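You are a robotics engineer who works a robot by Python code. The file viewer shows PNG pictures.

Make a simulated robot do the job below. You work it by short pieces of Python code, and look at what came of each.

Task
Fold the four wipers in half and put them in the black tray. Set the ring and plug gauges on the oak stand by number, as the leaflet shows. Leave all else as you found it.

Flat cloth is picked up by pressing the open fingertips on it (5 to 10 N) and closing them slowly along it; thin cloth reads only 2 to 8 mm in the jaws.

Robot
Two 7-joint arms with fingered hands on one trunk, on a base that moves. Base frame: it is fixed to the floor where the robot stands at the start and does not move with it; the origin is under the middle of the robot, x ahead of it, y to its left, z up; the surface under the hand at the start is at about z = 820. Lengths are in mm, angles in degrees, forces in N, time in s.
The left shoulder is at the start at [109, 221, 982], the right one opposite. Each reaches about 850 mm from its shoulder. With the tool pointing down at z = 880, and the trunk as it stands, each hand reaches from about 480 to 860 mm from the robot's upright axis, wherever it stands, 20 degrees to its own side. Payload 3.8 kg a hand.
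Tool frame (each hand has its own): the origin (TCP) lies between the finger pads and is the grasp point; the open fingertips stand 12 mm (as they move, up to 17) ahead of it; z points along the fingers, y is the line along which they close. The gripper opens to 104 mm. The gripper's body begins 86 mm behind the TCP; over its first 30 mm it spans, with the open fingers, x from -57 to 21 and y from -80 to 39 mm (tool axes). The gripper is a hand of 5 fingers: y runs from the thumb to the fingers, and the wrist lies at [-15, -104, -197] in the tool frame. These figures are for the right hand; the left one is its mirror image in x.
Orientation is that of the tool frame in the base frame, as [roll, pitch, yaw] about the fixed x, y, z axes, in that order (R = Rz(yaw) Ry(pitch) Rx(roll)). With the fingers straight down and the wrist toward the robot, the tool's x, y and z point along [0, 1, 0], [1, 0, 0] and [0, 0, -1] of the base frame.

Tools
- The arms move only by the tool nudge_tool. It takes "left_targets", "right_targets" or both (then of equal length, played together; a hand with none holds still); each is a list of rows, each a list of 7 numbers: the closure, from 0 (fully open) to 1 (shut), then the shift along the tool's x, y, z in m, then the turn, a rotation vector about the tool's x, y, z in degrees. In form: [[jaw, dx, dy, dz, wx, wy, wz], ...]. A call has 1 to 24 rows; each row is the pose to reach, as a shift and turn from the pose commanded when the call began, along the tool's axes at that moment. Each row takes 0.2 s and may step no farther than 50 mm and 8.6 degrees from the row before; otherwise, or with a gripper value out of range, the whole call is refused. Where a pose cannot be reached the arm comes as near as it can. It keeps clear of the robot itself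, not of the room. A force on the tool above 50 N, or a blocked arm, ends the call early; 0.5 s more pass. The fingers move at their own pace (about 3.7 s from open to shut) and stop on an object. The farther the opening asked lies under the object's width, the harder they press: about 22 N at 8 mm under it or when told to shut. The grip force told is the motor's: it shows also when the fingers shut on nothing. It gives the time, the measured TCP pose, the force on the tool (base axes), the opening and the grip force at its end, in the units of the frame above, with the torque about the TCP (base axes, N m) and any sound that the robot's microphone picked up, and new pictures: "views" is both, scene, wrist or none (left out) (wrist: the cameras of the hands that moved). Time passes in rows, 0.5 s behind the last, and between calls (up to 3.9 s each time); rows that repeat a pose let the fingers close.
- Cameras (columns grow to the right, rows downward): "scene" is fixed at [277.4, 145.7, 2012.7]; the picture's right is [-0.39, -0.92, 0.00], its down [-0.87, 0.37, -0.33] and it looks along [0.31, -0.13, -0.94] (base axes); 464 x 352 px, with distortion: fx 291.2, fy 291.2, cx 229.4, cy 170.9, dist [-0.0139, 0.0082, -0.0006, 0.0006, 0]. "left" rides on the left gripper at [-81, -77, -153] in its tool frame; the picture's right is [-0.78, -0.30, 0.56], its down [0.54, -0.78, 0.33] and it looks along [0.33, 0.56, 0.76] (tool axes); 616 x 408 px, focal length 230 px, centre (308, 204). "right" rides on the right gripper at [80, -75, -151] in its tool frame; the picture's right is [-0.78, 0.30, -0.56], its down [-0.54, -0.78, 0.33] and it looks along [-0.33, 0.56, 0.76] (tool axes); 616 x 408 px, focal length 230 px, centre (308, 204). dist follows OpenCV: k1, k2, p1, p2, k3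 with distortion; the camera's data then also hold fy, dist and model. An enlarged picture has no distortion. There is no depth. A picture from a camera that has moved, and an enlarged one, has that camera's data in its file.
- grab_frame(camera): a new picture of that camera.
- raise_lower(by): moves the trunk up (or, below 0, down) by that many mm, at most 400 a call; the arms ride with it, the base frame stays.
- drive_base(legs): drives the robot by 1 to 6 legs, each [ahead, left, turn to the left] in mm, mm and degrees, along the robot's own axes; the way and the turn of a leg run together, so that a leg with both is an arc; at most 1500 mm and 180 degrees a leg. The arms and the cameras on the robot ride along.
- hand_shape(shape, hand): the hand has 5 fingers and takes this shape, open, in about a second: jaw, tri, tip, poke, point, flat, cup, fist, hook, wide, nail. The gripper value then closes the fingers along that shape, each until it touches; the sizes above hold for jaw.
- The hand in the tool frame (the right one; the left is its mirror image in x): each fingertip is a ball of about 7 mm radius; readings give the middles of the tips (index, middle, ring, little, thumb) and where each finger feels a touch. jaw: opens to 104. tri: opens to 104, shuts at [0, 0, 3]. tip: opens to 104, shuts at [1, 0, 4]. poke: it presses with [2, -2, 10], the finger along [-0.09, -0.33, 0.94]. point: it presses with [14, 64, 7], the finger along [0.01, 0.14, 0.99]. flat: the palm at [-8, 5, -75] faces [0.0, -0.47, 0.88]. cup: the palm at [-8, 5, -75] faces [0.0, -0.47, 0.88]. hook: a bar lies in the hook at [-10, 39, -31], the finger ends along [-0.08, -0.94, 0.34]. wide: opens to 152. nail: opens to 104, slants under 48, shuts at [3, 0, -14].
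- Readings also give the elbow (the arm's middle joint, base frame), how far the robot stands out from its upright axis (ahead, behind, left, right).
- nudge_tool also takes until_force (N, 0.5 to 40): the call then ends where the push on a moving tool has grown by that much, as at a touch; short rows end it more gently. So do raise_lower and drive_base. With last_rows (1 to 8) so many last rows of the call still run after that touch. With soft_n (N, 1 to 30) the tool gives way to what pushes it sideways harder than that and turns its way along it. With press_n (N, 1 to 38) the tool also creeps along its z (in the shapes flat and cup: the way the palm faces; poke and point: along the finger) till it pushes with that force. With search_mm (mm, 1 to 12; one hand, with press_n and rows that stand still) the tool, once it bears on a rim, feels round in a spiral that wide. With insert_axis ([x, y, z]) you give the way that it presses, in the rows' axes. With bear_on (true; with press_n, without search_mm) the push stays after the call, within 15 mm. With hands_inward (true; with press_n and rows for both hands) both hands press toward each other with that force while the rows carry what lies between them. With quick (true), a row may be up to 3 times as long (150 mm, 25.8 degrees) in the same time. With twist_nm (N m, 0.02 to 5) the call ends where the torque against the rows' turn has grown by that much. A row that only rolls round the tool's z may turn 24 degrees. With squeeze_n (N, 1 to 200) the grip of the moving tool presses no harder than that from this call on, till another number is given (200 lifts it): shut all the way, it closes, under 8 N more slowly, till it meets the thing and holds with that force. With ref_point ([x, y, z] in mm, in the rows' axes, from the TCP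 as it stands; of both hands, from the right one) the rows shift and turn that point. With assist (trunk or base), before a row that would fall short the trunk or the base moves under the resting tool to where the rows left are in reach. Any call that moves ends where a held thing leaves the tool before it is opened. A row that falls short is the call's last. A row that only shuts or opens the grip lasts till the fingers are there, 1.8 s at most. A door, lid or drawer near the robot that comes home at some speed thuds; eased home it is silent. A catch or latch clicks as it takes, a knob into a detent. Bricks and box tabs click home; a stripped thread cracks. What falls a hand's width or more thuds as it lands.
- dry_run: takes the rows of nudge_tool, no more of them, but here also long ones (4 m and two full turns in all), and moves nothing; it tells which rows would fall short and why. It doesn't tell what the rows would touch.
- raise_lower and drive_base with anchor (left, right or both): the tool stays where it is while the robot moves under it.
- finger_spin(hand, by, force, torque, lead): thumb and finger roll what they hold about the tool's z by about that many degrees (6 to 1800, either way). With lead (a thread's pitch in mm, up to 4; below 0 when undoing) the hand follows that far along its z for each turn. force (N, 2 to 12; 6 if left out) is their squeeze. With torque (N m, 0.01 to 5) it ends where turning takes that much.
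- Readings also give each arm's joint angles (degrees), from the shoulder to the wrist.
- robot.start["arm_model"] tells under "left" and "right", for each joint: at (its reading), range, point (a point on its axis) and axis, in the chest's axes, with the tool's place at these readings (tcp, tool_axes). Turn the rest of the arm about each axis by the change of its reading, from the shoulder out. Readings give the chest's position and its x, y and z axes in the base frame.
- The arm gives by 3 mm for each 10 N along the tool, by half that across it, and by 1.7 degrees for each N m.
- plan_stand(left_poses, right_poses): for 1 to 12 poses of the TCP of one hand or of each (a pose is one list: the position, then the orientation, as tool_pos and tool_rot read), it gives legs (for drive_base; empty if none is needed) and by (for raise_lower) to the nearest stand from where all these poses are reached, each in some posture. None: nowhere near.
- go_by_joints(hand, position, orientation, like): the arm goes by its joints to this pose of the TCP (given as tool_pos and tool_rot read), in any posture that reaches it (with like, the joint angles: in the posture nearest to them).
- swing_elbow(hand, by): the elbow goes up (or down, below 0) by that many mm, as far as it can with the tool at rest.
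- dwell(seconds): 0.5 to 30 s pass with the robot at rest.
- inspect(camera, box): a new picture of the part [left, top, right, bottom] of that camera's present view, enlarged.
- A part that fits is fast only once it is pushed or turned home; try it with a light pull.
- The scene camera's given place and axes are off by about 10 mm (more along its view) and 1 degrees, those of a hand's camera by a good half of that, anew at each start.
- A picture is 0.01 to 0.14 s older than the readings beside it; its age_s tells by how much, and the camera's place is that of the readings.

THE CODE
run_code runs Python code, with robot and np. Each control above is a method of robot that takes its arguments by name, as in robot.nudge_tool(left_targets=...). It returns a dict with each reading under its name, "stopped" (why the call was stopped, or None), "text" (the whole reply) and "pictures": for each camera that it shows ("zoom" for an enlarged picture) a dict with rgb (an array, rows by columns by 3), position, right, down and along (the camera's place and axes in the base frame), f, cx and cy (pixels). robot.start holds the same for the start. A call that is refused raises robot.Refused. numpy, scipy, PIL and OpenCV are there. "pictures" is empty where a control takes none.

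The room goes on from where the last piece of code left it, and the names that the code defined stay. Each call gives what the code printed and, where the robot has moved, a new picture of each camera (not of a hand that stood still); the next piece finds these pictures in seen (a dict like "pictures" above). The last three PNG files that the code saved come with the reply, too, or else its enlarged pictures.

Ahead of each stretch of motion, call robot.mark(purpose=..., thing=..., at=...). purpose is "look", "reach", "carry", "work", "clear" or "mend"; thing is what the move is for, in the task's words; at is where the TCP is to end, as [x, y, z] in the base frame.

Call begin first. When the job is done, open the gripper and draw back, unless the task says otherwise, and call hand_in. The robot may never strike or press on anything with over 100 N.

Request:
begin()

```text
The code runs in /workdir/runs/start0.
time_s: 0.0
left_tool_pos: [458.4, 124.0, 1021.7]
left_tool_rot: [180.0, 0.0, 90.5]
left_contact_force: [0.0, 0.0, 0.0]
left_moment: [0.0, 0.0, 0.0]
left_width: 103.7
left_grasp_force: 0.0
left_shape: jaw
left_fingertips: [[-6.6, 57.4, 2.5], [10.8, 59.0, 4.6], [27.2, 59.6, 0.3], [41.8, 57.1, -19.2], [0.5, -60.2, 1.8]]
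left_joint angles: [146.1, 52.5, -80.8, 122.7, 93.5, -97.4, 70.8]
left_elbow: [269.9, 435.1, 1102.9]
right_tool_pos: [491.4, -345.6, 993.6]
right_tool_rot: [-179.7, -0.4, 90.1]
right_contact_force: [0.0, 0.0, 0.0]
right_moment: [0.0, 0.0, 0.0]
right_width: 103.7
right_grasp_force: 0.0
right_shape: jaw
right_fingertips: [[6.2, 58.0, 3.6], [-11.4, 58.5, 4.5], [-29.2, 59.6, -0.6], [-43.0, 56.2, -18.9], [0.3, -59.5, 1.8]]
right_joint angles: [31.1, 102.0, 21.5, 116.9, 97.7, -80.4, 31.2]
right_elbow: [122.7, -503.8, 1057.0]
trunk travel left (down, up): [-85.0, 372.0]
robot x, y, heading: [1.1, 1.2, 0.1]
stands out: [570.0, 320.0, 500.0, 580.0]
chest position: [72.0, 0.1, 995.7]
chest axes: [[0.9363, 0.0001, -0.3512], [0.0, 1.0, 0.0], [0.3512, 0.0, 0.9363]]
at 0 s; pictures: scene, right, left
```

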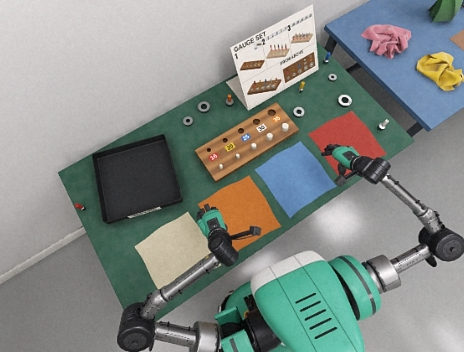

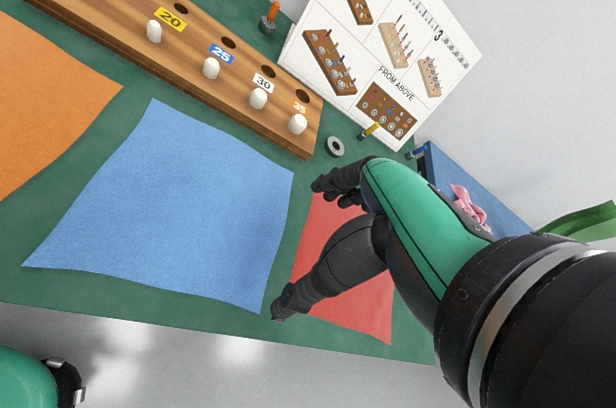

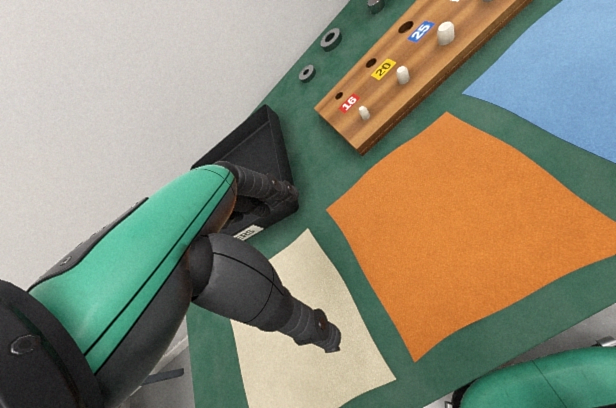

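```python
import json, os
from PIL import Image
print(robot.start.keys())
print(robot.start['arm_model'])
for k,v in robot.start['pictures'].items():
    print(k,{a:b for a,b in v.items() if a!='rgb'})
r=robot.inspect(camera='scene', box=[225,0,325,110])
print(r['text'])
print({a:b for a,b in r['pictures']['zoom'].items() if a!='rgb'}, r['pictures']['zoom']['rgb'].shape)
r2=robot.inspect(camera='right', box=[270,0,490,160])
r3=robot.inspect(camera='scene', box=[170,40,410,190])
```

```text
dict_keys(['stopped', 'text', 'time_s', 'left_tool_pos', 'left_tool_rot', 'left_contact_force', 'left_moment', 'left_width', 'left_grasp_force', 'left_shape', 'left_fingertips', 'left_joint angles', 'left_elbow', 'right_tool_pos', 'right_tool_rot', 'right_contact_force', 'right_moment', 'right_width', 'right_grasp_force', 'right_shape', 'right_fingertips', 'right_joint angles', 'right_elbow', 'trunk travel left (down, up)', 'robot x, y, heading', 'stands out', 'chest position', 'chest axes', 'pictures', 'arm_model'])
{'left': {'at': [146.05, 52.46, -80.81, 122.71, 93.5, -97.45, 70.78], 'range': [[-66.0, 170.0], [-23.0, 147.0], [-147.0, 147.0], [2.0, 144.0], [-164.0, 164.0], [-115.0, 115.0], [-172.0, 172.0]], 'point': [[39.6, 152.1, 0.2], [39.6, 221.1, 0.2], [69.4, 290.6, 44.4], [147.9, 434.9, 169.6], [168.9, 346.9, 230.6], [185.0, 138.5, 308.3], [231.4, 138.7, 278.8]], 'axis': [[0.0, -1.0, 0.0], [-0.8297, 0.0, 0.5582], [-0.3401, -0.7929, -0.5055], [0.8898, -0.0974, -0.4459], [-0.0723, 0.9346, -0.3484], [-0.5041, -0.3356, -0.7958], [-0.844, -0.004, 0.5364]], 'slides': [False, False, False, False, False, False, False], 'tcp': [352.2, 124.2, 160.3], 'tool_axes': [[-0.0071, 1.0, -0.0036], [0.9363, 0.0079, 0.3512], [0.3512, -0.0009, -0.9363]]}, 'right': {'at': [31.08, 102.0, 21.45, 116.88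, 97.67, -80.38, 31.2], 'range': [[-66.0, 170.0], [-23.0, 147.0], [-147.0, 147.0], [2.0, 144.0], [-164.0, 164.0], [-115.0, 115.0], [-172.0, 172.0]], 'point': [[39.6, -152.0, 0.2], [39.6, -221.1, 0.2], [30.2, -306.8, 15.8], [26.4, -504.4, 75.4], [94.1, -475.7, 155.9], [226.7, -362.0, 294.5], [273.0, -361.6, 264.8]], 'axis': [[0.0, -1.0, 0.0], [-0.8563, 0.0, -0.5165], [-0.1074, -0.9781, 0.178], [-0.7834, 0.1935, 0.5906], [0.5946, 0.51, 0.6216], [0.2839, -0.8564, 0.4312], [0.841, 0.0064, -0.541]], 'slides': [False, False, False, False, False, False, False], 'tcp': [392.9, -345.5, 145.7], 'tool_axes': [[-0.0042, 1.0, 0.0052], [0.9382, 0.0022, 0.3461], [0.3461, 0.0063, -0.9382]]}}
scene {'position': array([ 277.4,  145.7, 2012.7]), 'right': array([-0.3886, -0.9214,  0.    ]), 'down': array([-0.869 ,  0.3665, -0.3325]), 'along': array([ 0.3064, -0.1292, -0.9431]), 'f': 291.2, 'cx': 229.4, 'cy': 170.9, 'fy': 291.2, 'dist': array([-0.0139,  0.0082, -0.0006,  0.0006,  0.    ]), 'model': 'radial', 'age_s': 0.045}
right {'position': array([ 416.4, -266.7, 1145.3]), 'right': array([ 0.3009, -0.7793,  0.5496]), 'down': array([-0.7775, -0.5343, -0.3319]), 'along': array([ 0.5522, -0.3274, -0.7666]), 'f': 230.1, 'cx': 308.0, 'cy': 204.0, 'age_s': 0.028}
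left {'position': array([ 382.6,   41.9, 1174.3]), 'right': array([-0.29  , -0.7784, -0.5568]), 'down': array([-0.7811,  0.5286, -0.3323]), 'along': array([ 0.553 ,  0.3386, -0.7613]), 'f': 230.1, 'cx': 308.0, 'cy': 204.0, 'age_s': 0.036}
3.21 times; it has an f, cx and cy of its own
{'position': array([ 277.4,  145.7, 2012.7]), 'right': array([-0.3886, -0.9214,  0.    ]), 'down': array([-0.869 ,  0.3665, -0.3325]), 'along': array([ 0.3064, -0.1292, -0.9431]), 'f': 933.4, 'cx': 85.4, 'cy': 549.5, 'age_s': 0.045} (354, 464, 3)
at 0 s; pictures: 002_zoom.png, 003_zoom.png, 004_zoom.png
```

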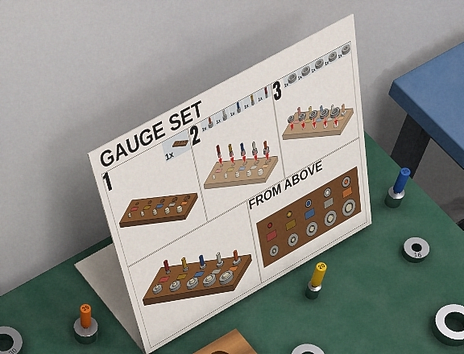

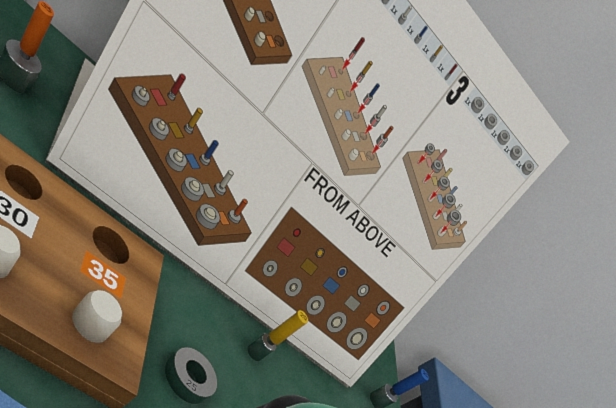

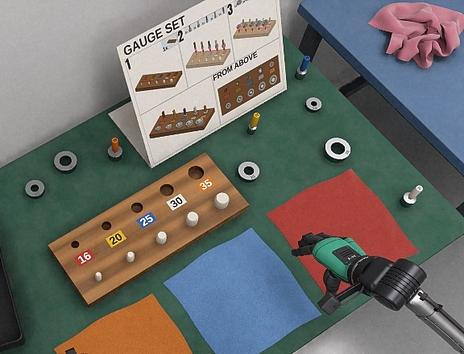

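```python
def Z(cam, box, name=None, scale=2):
    r=robot.inspect(camera=cam, box=box)
    p=r['pictures']['zoom']
    if name:
        im=Image.fromarray(p['rgb']); im=im.resize((int(im.width*scale),int(im.height*scale)),Image.LANCZOS); im.save(name+'.png')
    return p
za=Z('scene',[250,10,325,67],'a')
zb=Z('scene',[232,52,322,112],'b')
zc=Z('right',[370,0,480,72],'c')
```

```text
at 0 s; pictures: a.png, b.png, c.png
```

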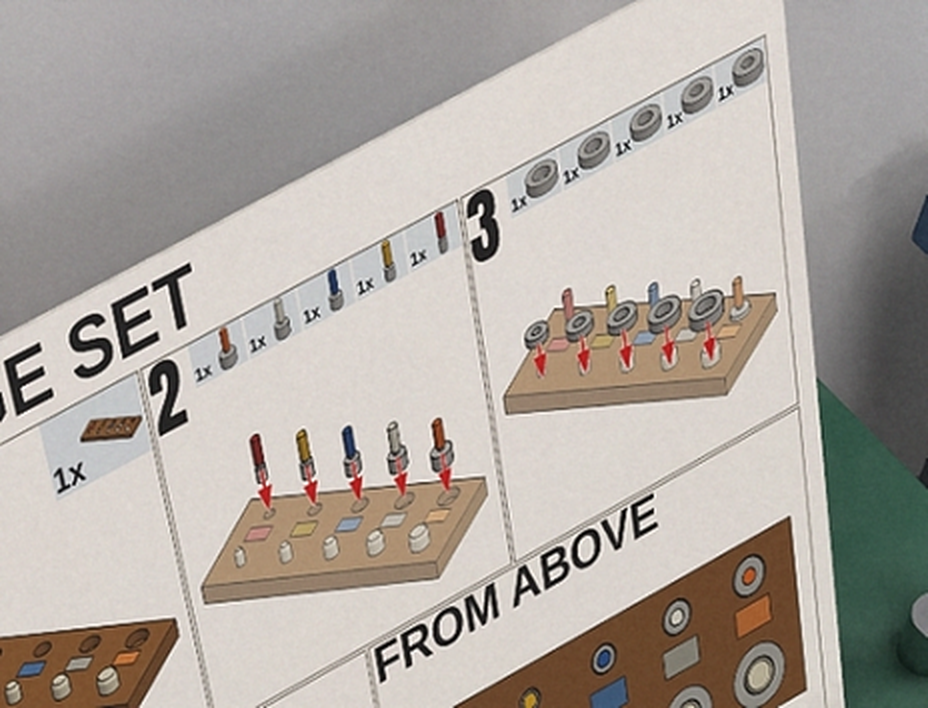

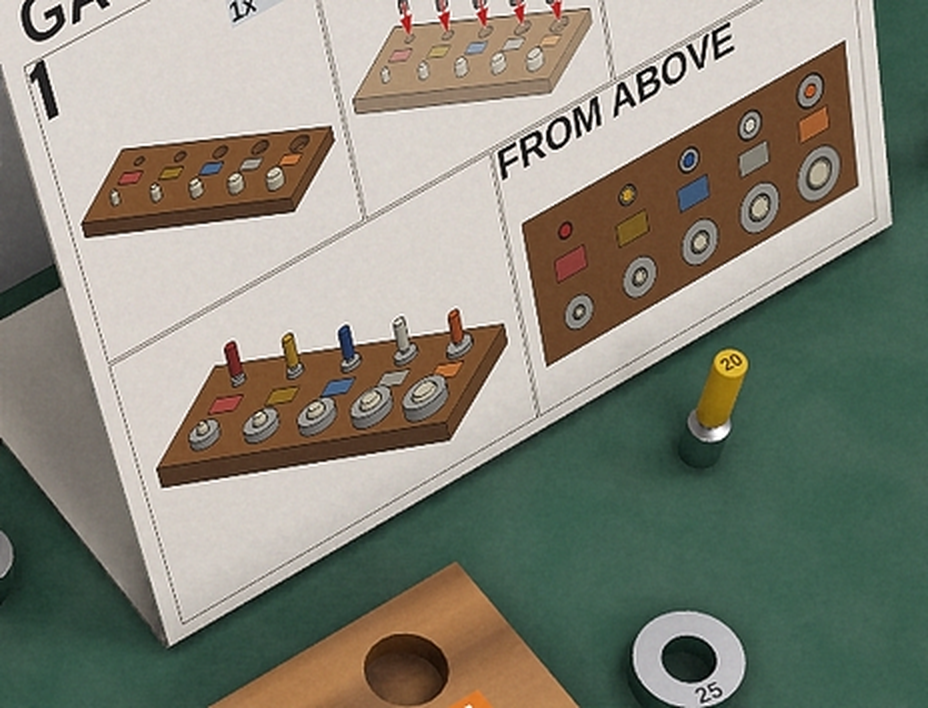

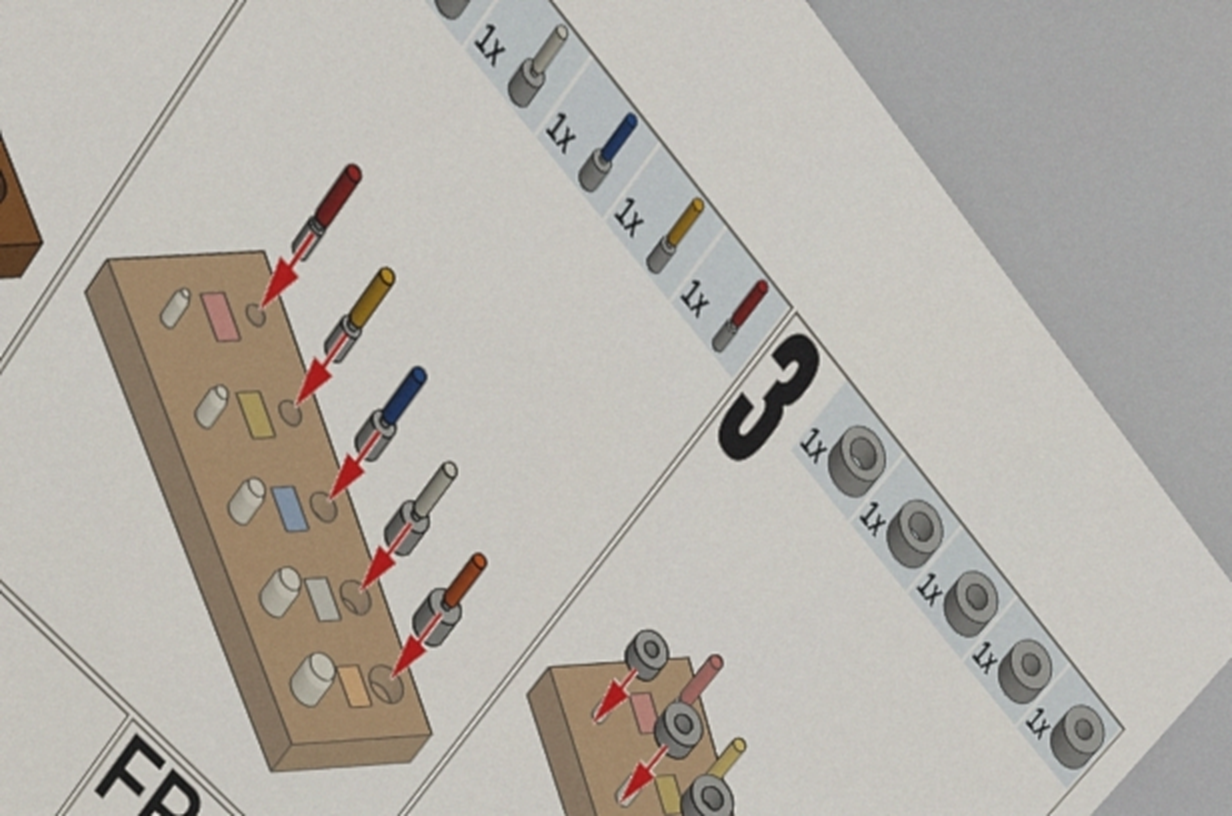

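```python
z1=Z('scene',[172,80,250,139],'a')
z2=Z('scene',[315,45,400,140],'b')
z3=Z('scene',[52,140,200,235],'c')
```

```text
at 0 s; pictures: a.png, b.png, c.png
```

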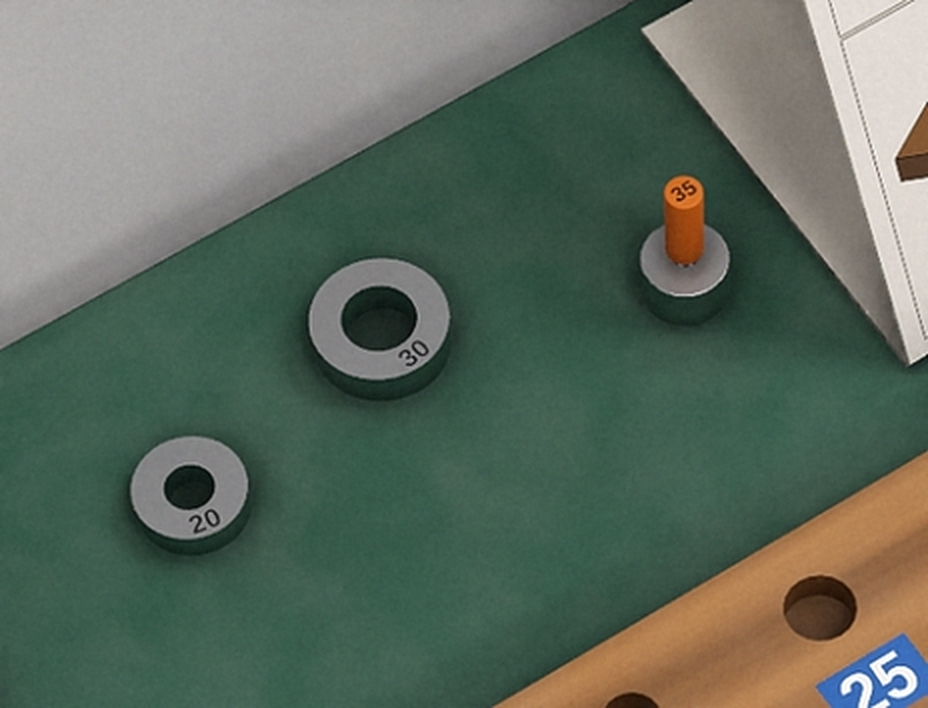

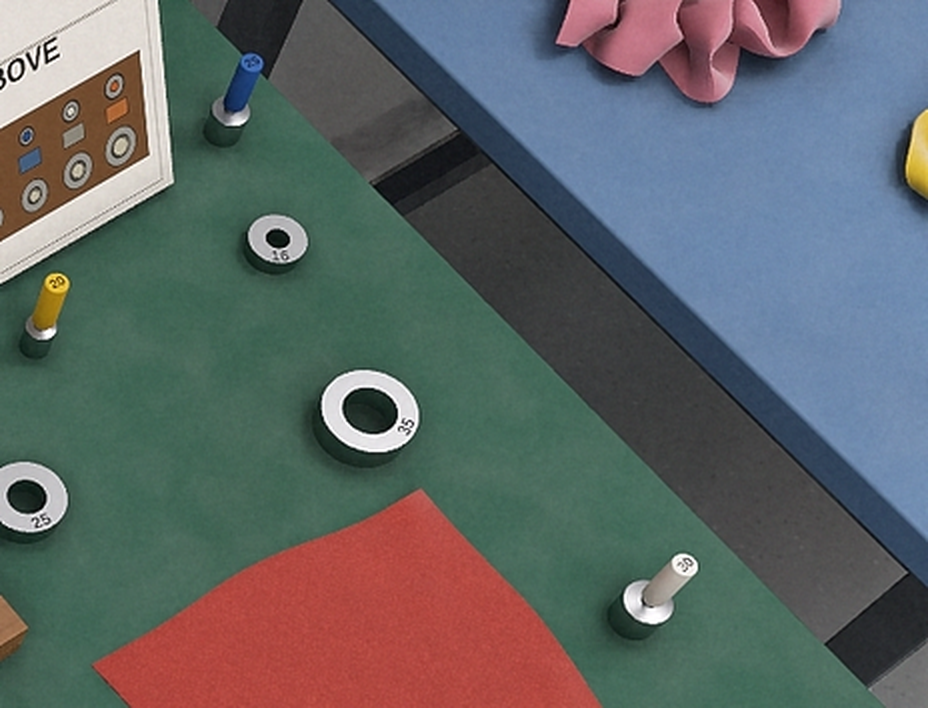

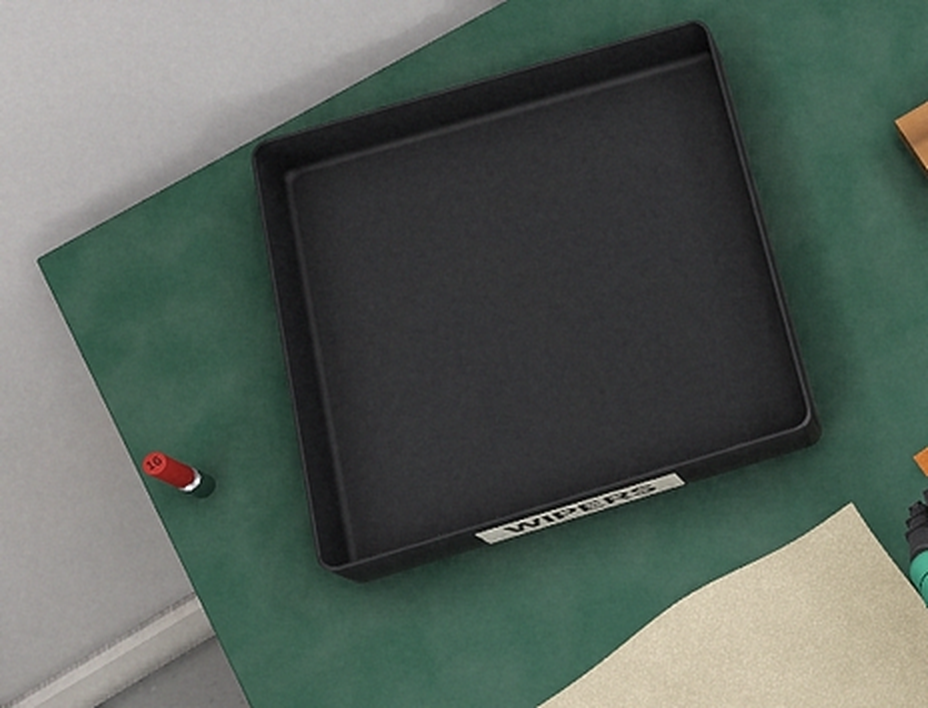

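```python
import cv2
from scipy.spatial.transform import Rotation as Rot
from scipy.optimize import least_squares
np.set_printoptions(precision=1,suppress=True,linewidth=160)
def camR(p):
    return np.array([p['right'],p['down'],p['along']],float)
def proj(p,X):
    X=np.asarray(X,float); c=(X-np.asarray(p['position']))@camR(p).T
    x=c[...,0]/c[...,2]; y=c[...,1]/c[...,2]
    if 'dist' in p and p['dist'] is not None:
        k1,k2,p1,p2,k3=p['dist']; r2=x*x+y*y; s=1+k1*r2+k2*r2*r2+k3*r2**3
        x,y=x*s+2*p1*x*y+p2*(r2+2*x*x), y*s+p1*(r2+2*y*y)+2*p2*x*y
    u=p['f']*x+p['cx']; v=p.get('fy',p['f'])*y+p['cy']
    bad=c[...,2]<=1
    u=np.where(bad,-1e4,u); v=np.where(bad,-1e4,v)
    return np.stack([u,v],-1)
def ray(p,uv):
    uv=np.asarray(uv,float)
    x=(uv[...,0]-p['cx'])/p['f']; y=(uv[...,1]-p['cy'])/p.get('fy',p['f'])
    if 'dist' in p and p['dist'] is not None:
        k1,k2,p1,p2,k3=p['dist']; x0,y0=x.copy(),y.copy()
        for i in range(8):
            r2=x*x+y*y; s=1+k1*r2+k2*r2*r2+k3*r2**3
            x=(x0-(2*p1*x*y+p2*(r2+2*x*x)))/s; y=(y0-(p1*(r2+2*y*y)+2*p2*x*y))/s
    d=np.stack([x,y,np.ones_like(x)],-1)@camR(p)
    return d/np.linalg.norm(d,axis=-1,keepdims=True)
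def back(p,uv,z):
    d=ray(p,uv); o=np.asarray(p['position'],float)
    t=(z-o[2])/d[...,2]
    return o+d*np.asarray(t)[...,None]
def topview(ps,z,xr,yr,res=1.0,grid=50,name=None):
    # picture: up=+x, right=-y
    if isinstance(ps,dict): ps=[ps]
    xs=np.arange(xr[1],xr[0],-res); ys=np.arange(yr[1],yr[0],-res)
    Y,X=np.meshgrid(ys,xs); P=np.stack([X,Y,np.full_like(X,z,dtype=float)],-1)
    out=np.zeros(X.shape+(3,),np.uint8); best=np.full(X.shape,-1.0)
    for p in ps:
        uv=proj(p,P).astype(np.float32); h,w=p['rgb'].shape[:2]
        m=np.minimum(np.minimum(uv[...,0],w-1-uv[...,0]),np.minimum(uv[...,1],h-1-uv[...,1]))
        im=cv2.remap(np.ascontiguousarray(p['rgb']),uv[...,0],uv[...,1],cv2.INTER_CUBIC)
        k=(m>best)&(m>=0); out[k]=im[k]; best[k]=m[k]
    raw=out.copy()
    if grid:
        ov=out.copy()
        for gx in range(int(np.ceil(xr[0]/grid))*grid,int(xr[1])+1,grid):
            v=int(round((xr[1]-gx)/res)); cv2.line(ov,(0,v),(out.shape[1],v),(255,255,255),1)
        for gy in range(int(np.ceil(yr[0]/grid))*grid,int(yr[1])+1,grid):
            u=int(round((yr[1]-gy)/res)); cv2.line(ov,(u,0),(u,out.shape[0]),(255,255,255),1)
        out=cv2.addWeighted(ov,0.3,out,0.7,0)
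        for gx in range(int(np.ceil(xr[0]/grid))*grid,int(xr[1])+1,grid):
            v=int(round((xr[1]-gx)/res)); cv2.putText(out,str(gx),(2,v-2),0,0.4,(255,255,0),1)
        for gy in range(int(np.ceil(yr[0]/grid))*grid,int(yr[1])+1,grid):
            u=int(round((yr[1]-gy)/res)); cv2.putText(out,str(gy),(u+2,12),0,0.4,(255,255,0),1)
    if name: Image.fromarray(out).save(name+'.png')
    return raw
def scene_tiles(x0=50,x1=420,y0=0,y1=320,w=104,h=79):
    ps=[]
    nx=int(np.ceil((x1-x0)/(w-8))); ny=int(np.ceil((y1-y0)/(h-8)))
    for bx in np.linspace(x0,max(x0,x1-w),nx):
        for by in np.linspace(y0,max(y0,y1-h),ny):
            ps.append(robot.inspect(camera='scene',box=[int(bx),int(by),int(bx)+w,int(by)+h])['pictures']['zoom'])
    return ps
T0=scene_tiles()
print(len(T0))
top0=topview(T0,820,(250,1100),(-750,750),1.0,50,'a')
```

```text
20
at 0 s; pictures: a.png
```

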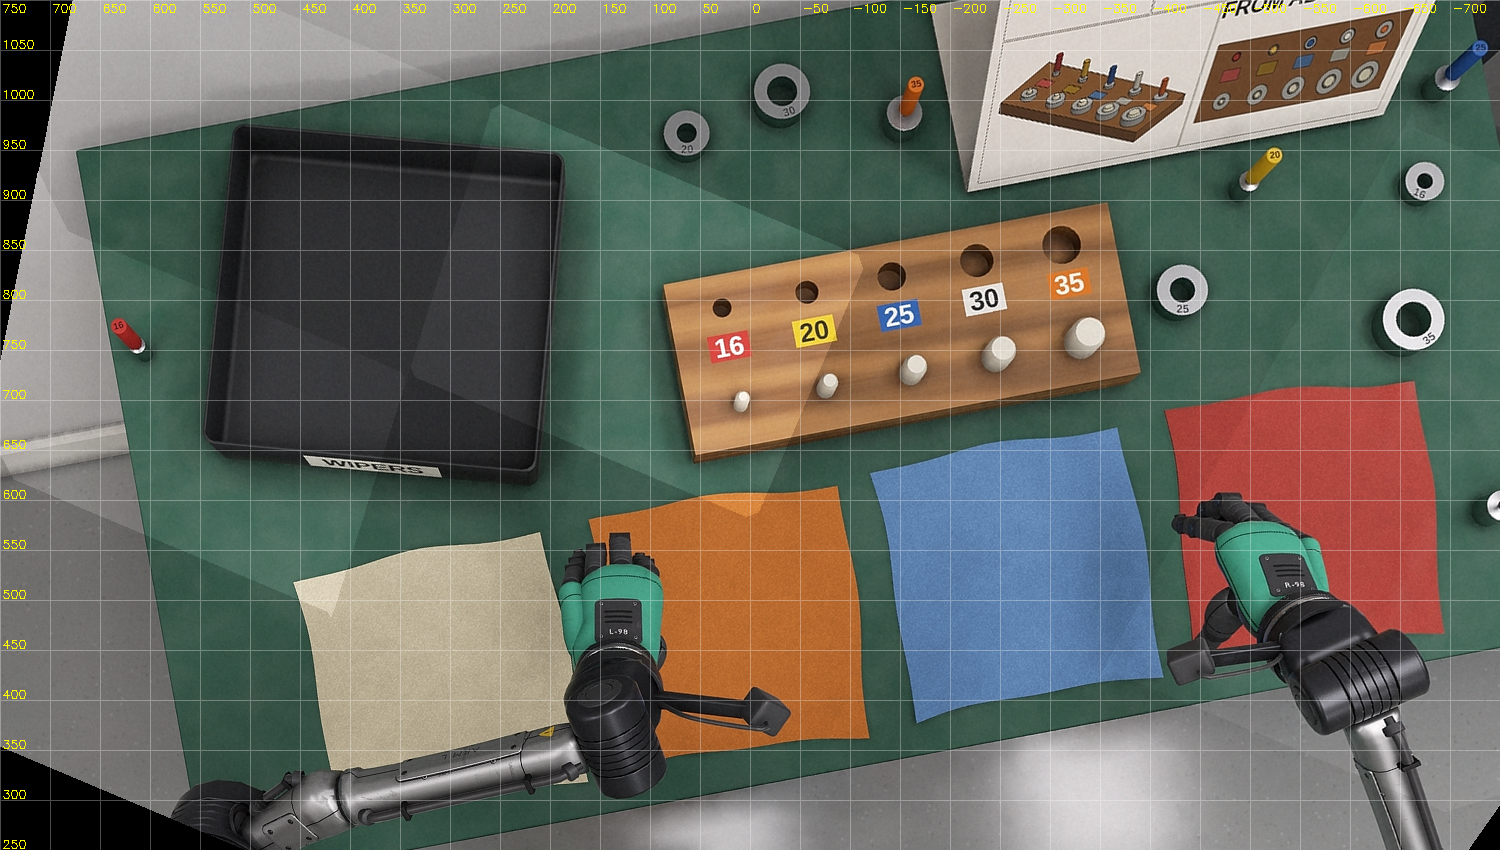

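```python
def hand_tiles(cam,nx=3,ny=3,box=(0,0,616,408),w=None):
    x0,y0,x1,y1=box
    W=(x1-x0)/nx*1.08; H=(y1-y0)/ny*1.08
    ps=[]
    for bx in np.linspace(x0,x1-W,nx):
        for by in np.linspace(y0,y1-H,ny):
            ps.append(robot.inspect(camera=cam,box=[int(bx),int(by),int(bx+W),int(by+H)])['pictures']['zoom'])
    return ps
TL0=hand_tiles('left'); TR0=hand_tiles('right')
topL=topview(TL0,820,(250,1100),(-750,750),1.0,50,'a')
topR=topview(TR0,820,(250,1100),(-750,750),1.0,50,'b')
T0b=scene_tiles(330,464,0,200)
_=topview(T0+T0b,820,(300,1300),(-1200,-300),1.0,50,'c')
```

```text
at 0 s; pictures: a.png, b.png, c.png
```

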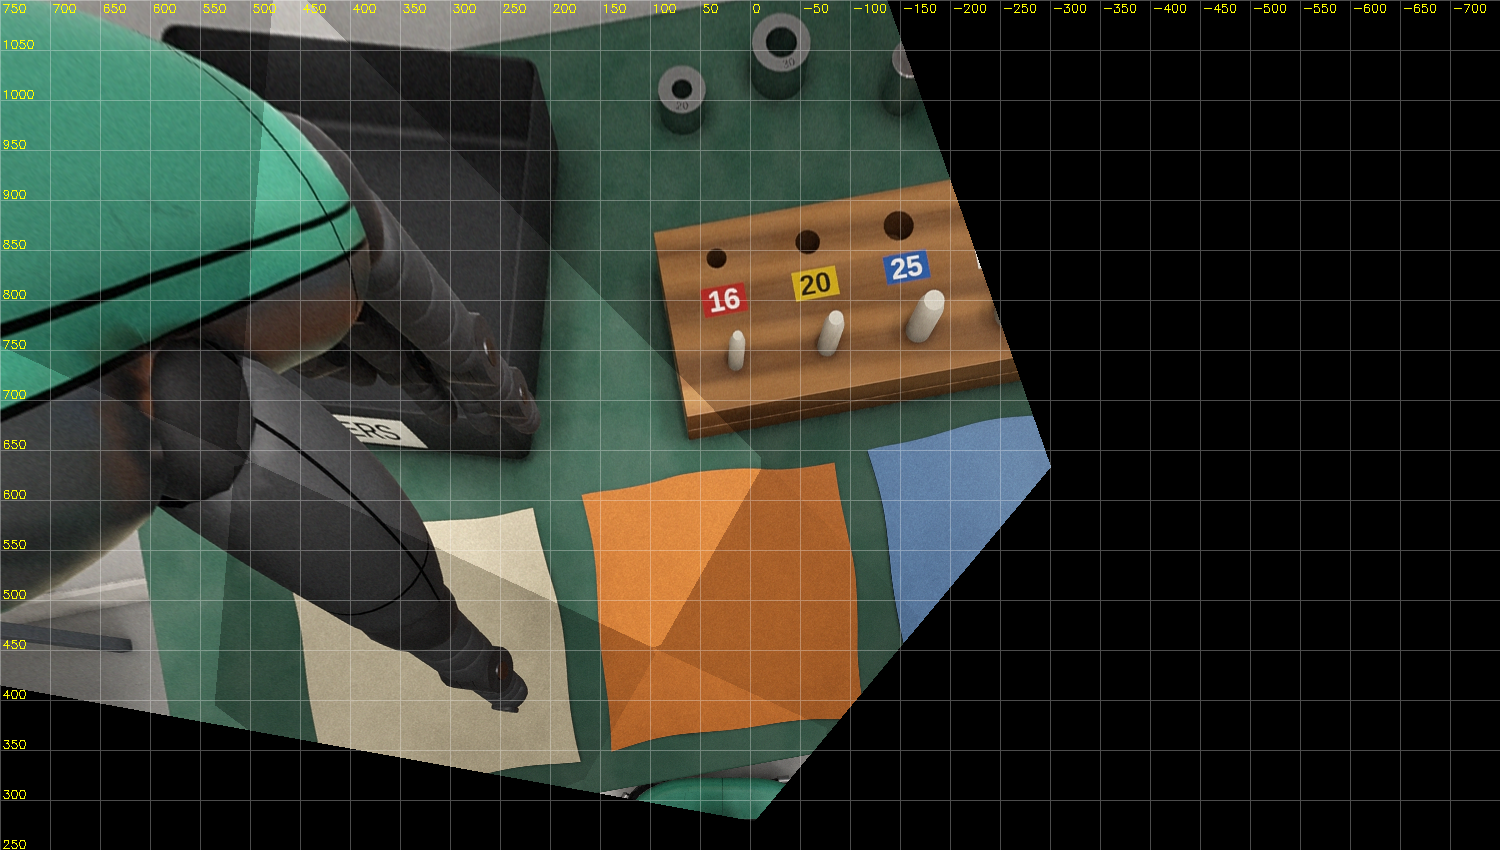

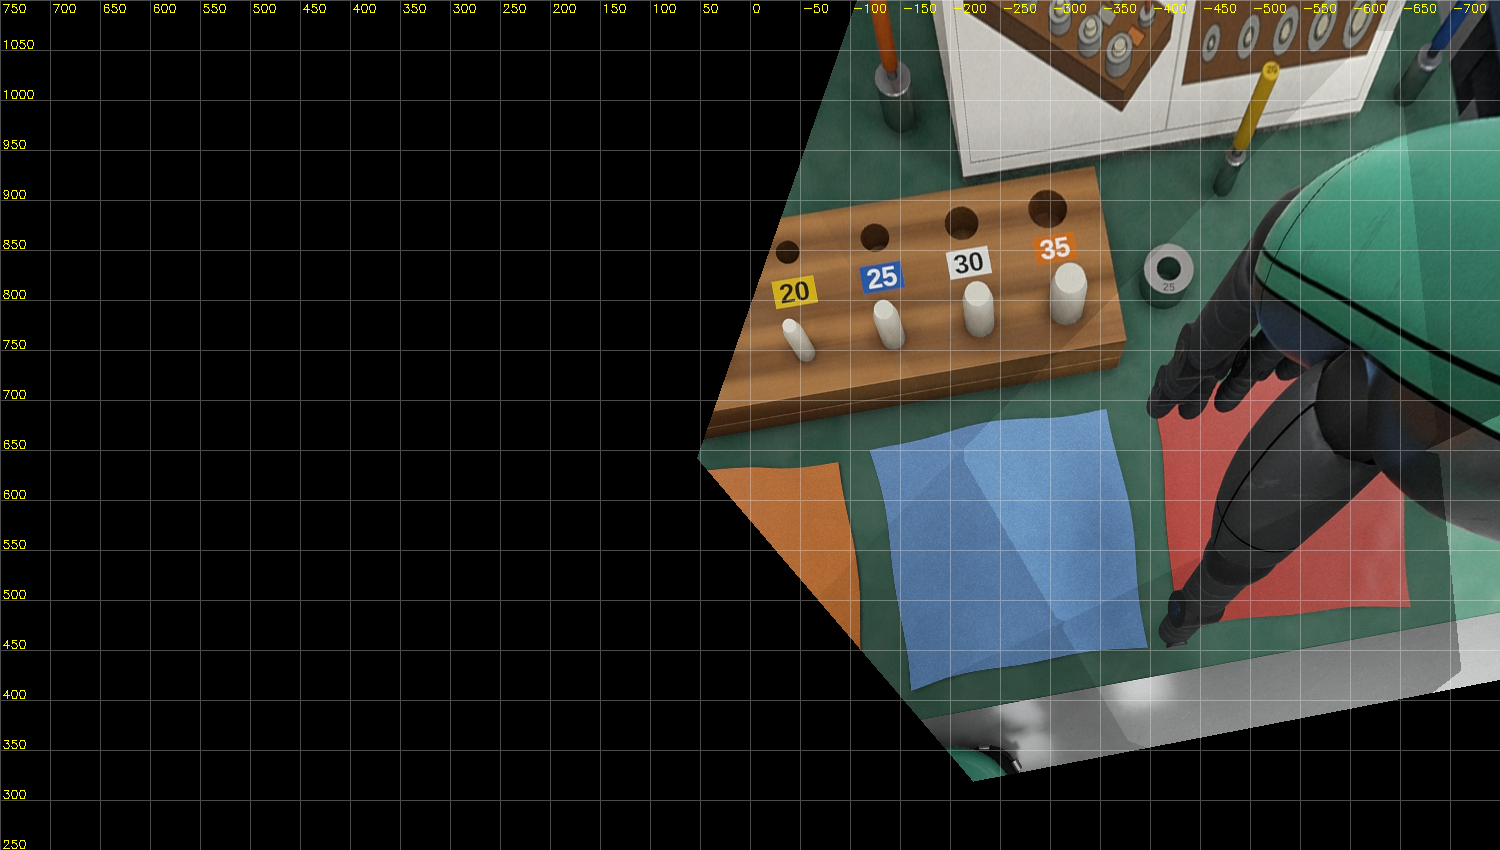

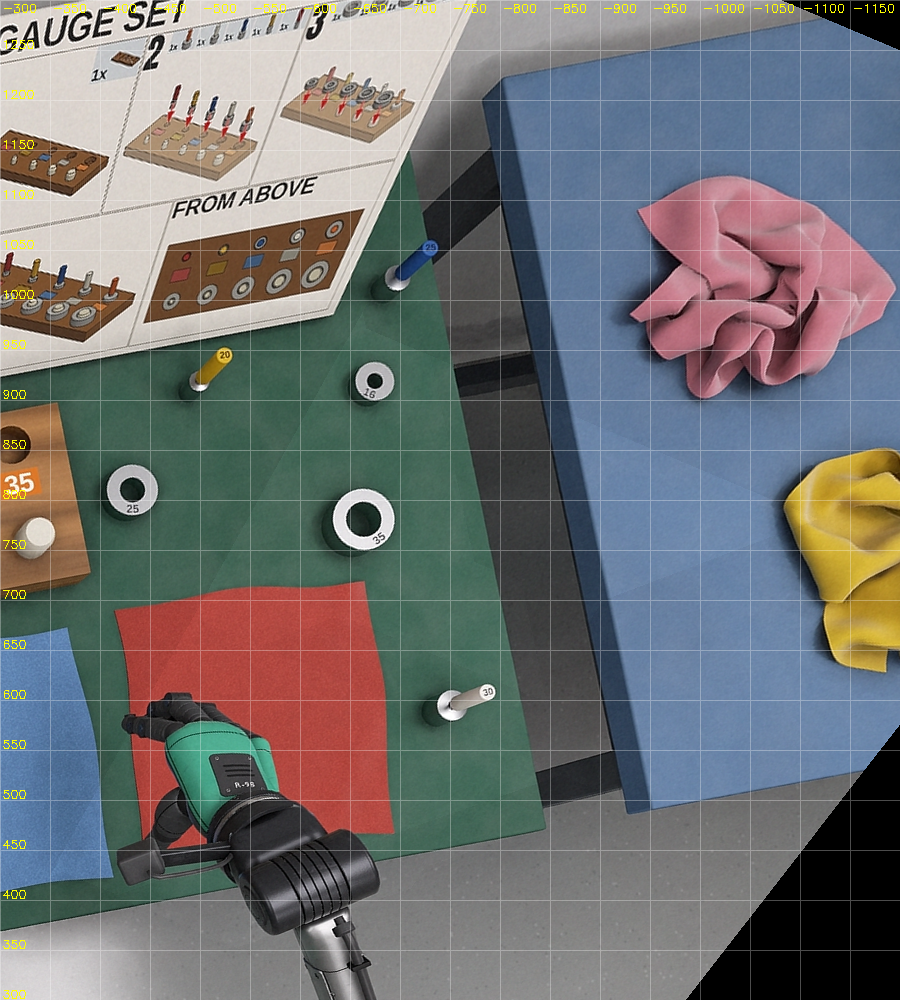

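```python
S=dict(robot.start)   # latest readings
def Rof(rpy): return Rot.from_euler('xyz',rpy,degrees=True).as_matrix()
def pose(h,s=None):
    s=s or S
    return np.array(s[h+'_tool_pos'],float),Rof(s[h+'_tool_rot'])
def orth(M):
    U,_,Vt=np.linalg.svd(M); return U@Vt
VIEWS={}; OBS=[]
def add_view(name,cam,p):
    VIEWS[name]=dict(cam=cam,C=np.array(p['position'],float),R=orth(camR(p)))
def add_obs(view,pid,Xtold,sig=0.5):
    # Xtold: any point on the ray as by the told camera pose; sig in mm at that point
    v=VIEWS[view]; c=v['R']@(np.asarray(Xtold,float)-v['C'])
    OBS[:]=[o for o in OBS if not(o[0]==view and o[1]==pid)]
    OBS.append((view,pid,c[:2]/c[2],sig/np.linalg.norm(c)))
add_view('S','scene',T0[0]); add_view('L0','left',TL0[0]); add_view('R0','right',TR0[0])
man={'S':dict(o_fl=(589,519),o_fr=(837,487),o_nr=(869,738),b_fl=(871,474),b_fr=(1117,428),b_nr=(1162,677),b_nl=(917,723),c_fl=(294,582),c_fr=(540,533),c_nr=(587,781),r_fl=(1165,410),r_fr=(1414,381),r_nr=(1444,633),
  h16=(722,307),h20=(807,292),h25=(891.5,276),h30=(976.5,260),h35=(1061.5,244),r20=(686.5,133),r30=(782,91),r25=(1182,290),p20t=(1275,155),lf_l=(968,191),lf_r=(1384,114)),
 'L0':dict(o_fl=(582,495),o_fr=(834,463),c_fr=(533,508),c_nr=(580,762),b_fl=(868,451),h16=(716.5,258),h20=(807.5,241.5),h25=(898.5,225.5),r20=(682,89),r30=(781,42)),
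 'R0':dict(o_fr=(838,463),b_fl=(870,451),b_fr=(1106,409),b_nr=(1147,647),b_nl=(911,690),r_nr=(1410,606),h20=(787.5,252),h25=(874.5,237),h30=(961.5,223),h35=(1047.5,208.5),r25=(1168.5,268.5),p20t=(1271,70),lf_l=(963,176),lf_r=(1361,111))}
PTS={}
for v,d in man.items():
    for k,(a,b) in d.items():
        add_obs(v,k,[1100-b,750-a,820],0.8)
        PTS.setdefault(k,np.array([1100-b,750-a,820.]))
CAL={'scene':np.zeros(6),'left':np.zeros(6),'right':np.zeros(6)}
VERR={}
ZT={'table':820.,'stand':850.}
ZPRI={'table':(820.,4.)}
def group(k):
    if k[1]=='_' or k.startswith('lf_') or k.startswith('t_'): return 'table'
    if k[0]=='h' or k.startswith('lab'): return 'stand'
    return None
def corr(C,R,cal,ve=None):
    R2=Rot.from_rotvec(np.radians(cal[3:])).as_matrix().T@R
    C2=C+R.T@cal[:3]
    if ve is not None:
        C2=C2+ve[:3]; R2=R2@Rot.from_rotvec(np.radians(ve[3:])).as_matrix().T
    return C2,R2
EXTRA=[]
def bundle(verbose=True,sv=(1.5,0.15)):
    pids=sorted({o[1] for o in OBS}); vs=[v for v in VIEWS if VIEWS[v]['cam']!='scene' and any(o[0]==v for o in OBS)]
    cams=['scene','left','right']; gs=list(ZT)
    x0=np.concatenate([CAL[c] for c in cams]+[VERR.get(v,np.zeros(6)) for v in vs]+[PTS[k] for k in pids]+[[ZT[g] for g in gs]])
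    byv={v:[o for o in OBS if o[0]==v] for v in VIEWS}
    pi={k:i for i,k in enumerate(pids)}
    def unpack(x):
        cal={c:x[6*i:6*i+6] for i,c in enumerate(cams)}; n=18
        ve={v:x[n+6*i:n+6*i+6] for i,v in enumerate(vs)}; n+=6*len(vs)
        P=x[n:n+3*len(pids)].reshape(-1,3); n+=3*len(pids)
        return cal,ve,P,dict(zip(gs,x[n:]))
    pre={v:(np.array([pi[o[1]] for o in os_]),np.array([o[2] for o in os_]),np.array([o[3] for o in os_])) for v,os_ in byv.items() if os_}
    def f(x):
        cal,ve,P,zt=unpack(x); r=[]
        for v,(ii,uv,sg) in pre.items():
            V=VIEWS[v]; C,R=corr(V['C'],V['R'],cal[V['cam']],ve.get(v))
            c=(P[ii]-C)@R.T; e=(c[:,:2]/c[:,2:]-uv)/sg[:,None]
            e=e/np.sqrt(1+(uv**2).sum(1))[:,None]
            r.append(e.ravel())
        r.append(cal['scene']/[8,8,15,.8,.8,.8])
        for c in ('left','right'): r.append(cal[c]/[4,4,7,.5,.5,.5])
        for v in vs: r.append(ve[v]/([sv[0]]*3+[sv[1]]*3))
        r.append([(P[i,2]-zt[group(k)])/(0.7 if group(k)=='table' else 0.1) if group(k) else (P[i,2]-860)/200 for i,k in enumerate(pids)])
        r.append([(zt[g]-m)/s for g,(m,s) in ZPRI.items()])
        for e in EXTRA: r.append(e(cal,ve,{k:P[i] for k,i in pi.items()},zt))
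        return np.concatenate(r)
    sol=least_squares(f,x0,loss='soft_l1',f_scale=2.0,max_nfev=40)
    cal,ve,P,zt=unpack(sol.x)
    CAL.update({c:cal[c].copy() for c in cams}); VERR.update({v:ve[v].copy() for v in vs}); ZT.update(zt)
    for k,i in pi.items(): PTS[k]=P[i].copy()
    if verbose:
        for c in cams: print(c,np.array2string(CAL[c],precision=2))
        for v in vs[-8:]: print(' ',v,np.array2string(VERR[v],precision=2))
        print({g:round(z,1) for g,z in ZT.items()},'cost',round(sol.cost,1),'n',len(OBS))
        n=0
        for v,(ii,uv,sg) in pre.items():
            e=sol.fun[n:n+2*len(ii)].reshape(-1,2); n+=2*len(ii)
            for j,ee in zip(ii,e):
                if np.linalg.norm(ee)>3: print('   out',v,pids[j],ee)
def fix(p,cam,view=None):
    q=dict(p); C,R=corr(np.array(p['position'],float),orth(camR(p)),CAL[cam],VERR.get(view))
    q['position']=C; q['right'],q['down'],q['along']=R; return q
bundle()
for k,v in PTS.items(): print(k,v)
```

```text
scene [-1.23 -2.33  8.48  0.69 -0.65  0.23]
left [ 0.54  0.07  7.36 -0.11  0.08 -0.14]
right [  1.55   0.47 -15.1   -0.16   0.35  -0.32]
  L0 [ 0.14  0.05 -0.27 -0.01  0.01  0.01]
  R0 [-0.25 -0.05  0.46 -0.04  0.    0.  ]
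{'table': np.float64(819.1), 'stand': np.float64(843.7)} cost 10.0 n 48
o_fl [604.5 167.8 819.1]
o_fr [636.7 -80.3 818.7]
o_nr [ 385.4 -110.9  819.1]
b_fl [ 649.2 -113.8  818.8]
b_fr [ 694.7 -359.3  819. ]
b_nr [ 446.  -402.3  819.1]
b_nl [ 400.4 -157.6  819.4]
c_fl [541.8 462.6 819.1]
c_fr [591.  216.3 819.1]
c_nr [342.1 169.5 819.1]
r_fl [ 712.8 -406.8  819.1]
r_fr [ 741.3 -654.4  819.1]
r_nr [ 489.7 -681.3  819. ]
h16 [806.2  36.9 843.7]
h20 [821.2 -46.3 843.7]
h25 [ 836.6 -129.3  843.7]
h30 [ 851.9 -212.6  843.7]
h35 [ 867.3 -295.6  843.7]
r20 [988.5  70.2 827.4]
r30 [1028.5  -24.3  830.3]
r25 [ 828.5 -419.8  829.4]
p20t [ 933.  -483.3  881.4]
lf_l [ 933.7 -210.9  819.5]
lf_r [1009.9 -627.7  819. ]
at 0 s; pictures: none, as the robot has not moved
```

```python
def zoom_at(cam,X,half=None,mm=None,base=None):
    b=base or robot.grab_frame(camera=cam)['pictures'][cam]
    q=fix(b,cam); uv=proj(q,X); W,H=b['rgb'].shape[1],b['rgb'].shape[0]
    if half is None:
        d=np.dot(np.asarray(X)-q['position'],q['along']); half=mm*b['f']/d
    hh=max(half,H/12+0.5); hw=hh*W/H
    hh=min(hh,H/2); hw=min(hw,W/2)
    cx=np.clip(uv[0],hw,W-hw); cy=np.clip(uv[1],hh,H-hh)
    return robot.inspect(camera=cam,box=[int(round(cx-hw)),int(round(cy-hh)),int(round(cx+hw)),int(round(cy+hh))])['pictures']['zoom']
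def tips(h,s=None):
    s=s or S; p,R=pose(h,s); return p+np.array(s[h+'_fingertips'])@R.T
def draw_balls(p,pts,rad,col,im,sc=1):
    for X in pts:
        uv=proj(p,X)
        d=X-p['position']; d/=np.linalg.norm(d); a=np.cross(d,[0.3,0.2,1]); a/=np.linalg.norm(a); b=np.cross(d,a)
        t=np.linspace(0,2*np.pi,40)[:,None]
        c=proj(p,X+rad*(np.cos(t)*a+np.sin(t)*b))
        cv2.polylines(im,[np.round(((c+0.5)*sc-0.5)*16).astype(np.int32)],True,col,1,cv2.LINE_AA,4)
def up(p,sc=2,gamma=1.0):
    im=cv2.resize(p['rgb'],None,fx=sc,fy=sc,interpolation=cv2.INTER_CUBIC)
    if gamma!=1: im=(255*(im/255.)**gamma).astype(np.uint8)
    return im
outs=[]
for h in ('left','right'):
    t=tips(h); row=[]
    for X in (t[1],t[4]):
        z=zoom_at(h,X,mm=30); im=up(z,1,0.6)
        draw_balls(z,t,7,(255,0,0),im); draw_balls(fix(z,h),t,7,(0,255,0),im); row.append(cv2.resize(im,(616,408)))
    outs.append(np.hstack(row))
Image.fromarray(np.vstack(outs)).save('a.png')
row=[]
for h in ('left','right'):
    t=tips(h); z=zoom_at('scene',t.mean(0),mm=90); im=up(z,1.5,0.6)
    draw_balls(z,t,7,(255,0,0),im,1.5); draw_balls(fix(z,'scene'),t,7,(0,255,0),im,1.5); row.append(cv2.resize(im,(696,528)))
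Image.fromarray(np.hstack(row)).save('b.png')
zz=Z('scene',[100,170,464,352],'c',2)
```

```text
at 0 s; pictures: a.png, b.png, c.png
```

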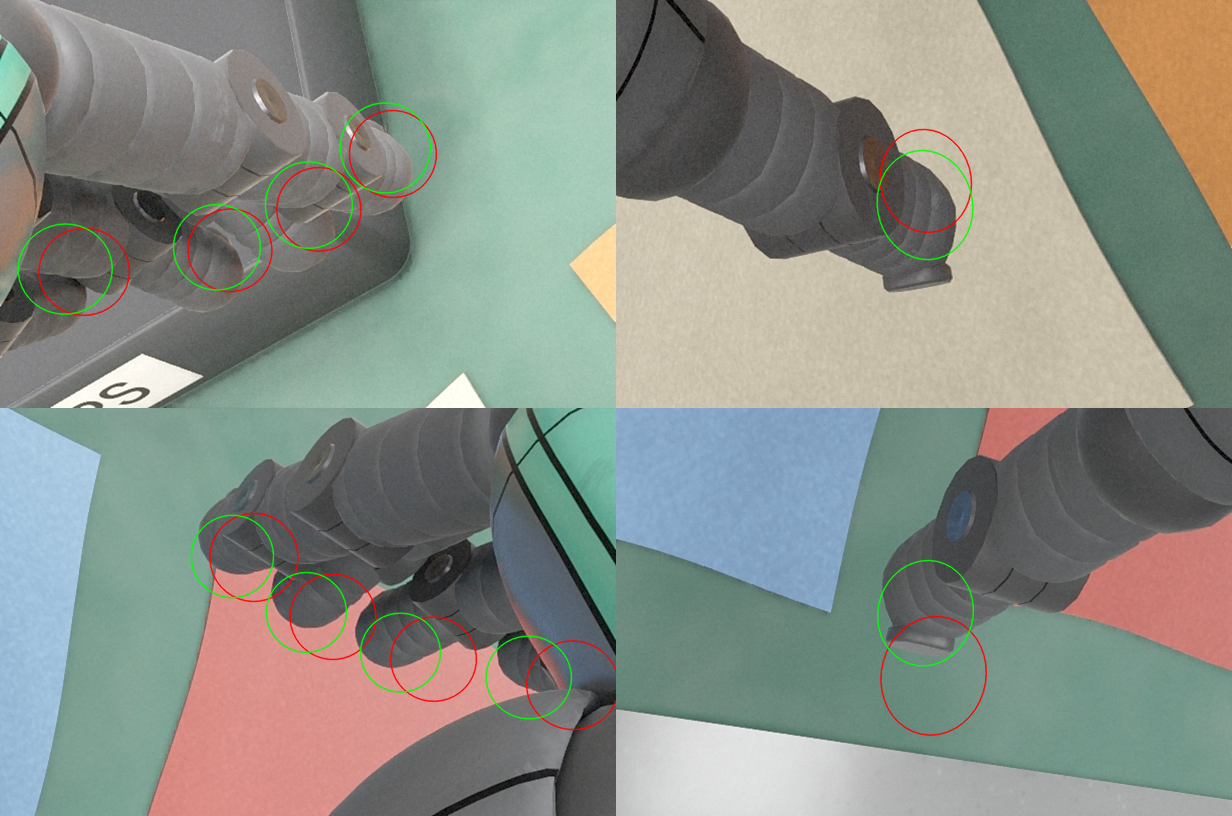

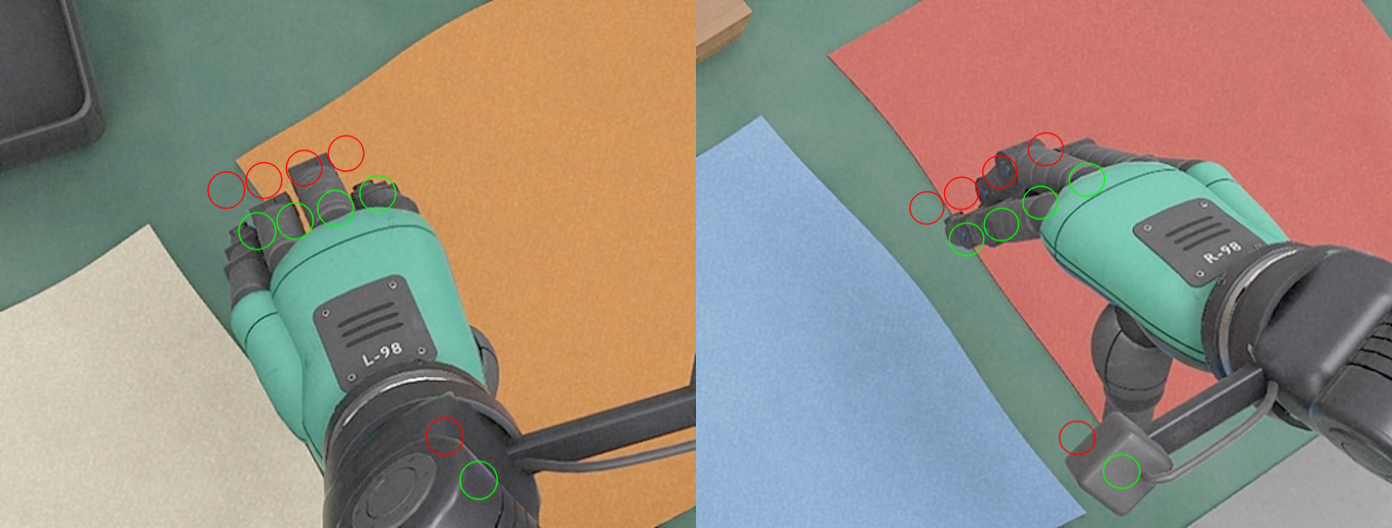

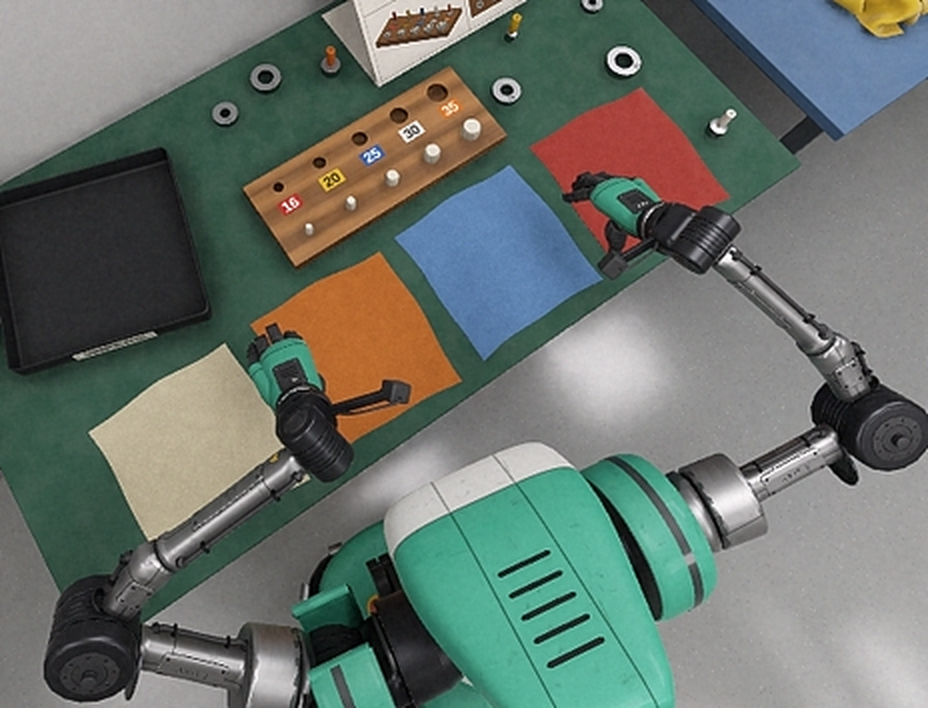

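```python
def tri(rays):
    A=np.zeros((3,3)); b=np.zeros(3)
    for o,d in rays:
        M=np.eye(3)-np.outer(d,d); A+=M; b+=M@o
    X=np.linalg.solve(A,b)
    return X,[float(np.linalg.norm(np.cross(X-o,d))) for o,d in rays]
def told2ray(view,X):
    V=VIEWS[view]; c=V['R']@(np.asarray(X,float)-V['C']); C,R=corr(V['C'],V['R'],CAL[V['cam']],VERR.get(view)); d=R.T@c
    return C,d/np.linalg.norm(d)
print(tri([told2ray('S',[1100-157,750-561,820]),told2ray('L0',[1100-63,750-533,820])]))
print(tri([told2ray('S',[1100-127,750-237,820]),told2ray('L0',[1100-28,750-167,820])]))
F0=[fix(p,'scene') for p in T0+T0b]
_=topview(F0,862,(600,1020),(170,680),0.5,50,'a')
_=topview(F0,819,(600,1020),(170,680),0.5,50,'b')
_=topview(F0,819,(250,1100),(-850,700),1.0,50,'c')
```

```text
(array([942.8, 193.9, 865.3]), [0.06159362829540718, 0.06159362829519878])
(array([974.5, 507.9, 863.2]), [0.039834926318638476, 0.039834926318472])
at 0 s; pictures: a.png, b.png, c.png
```

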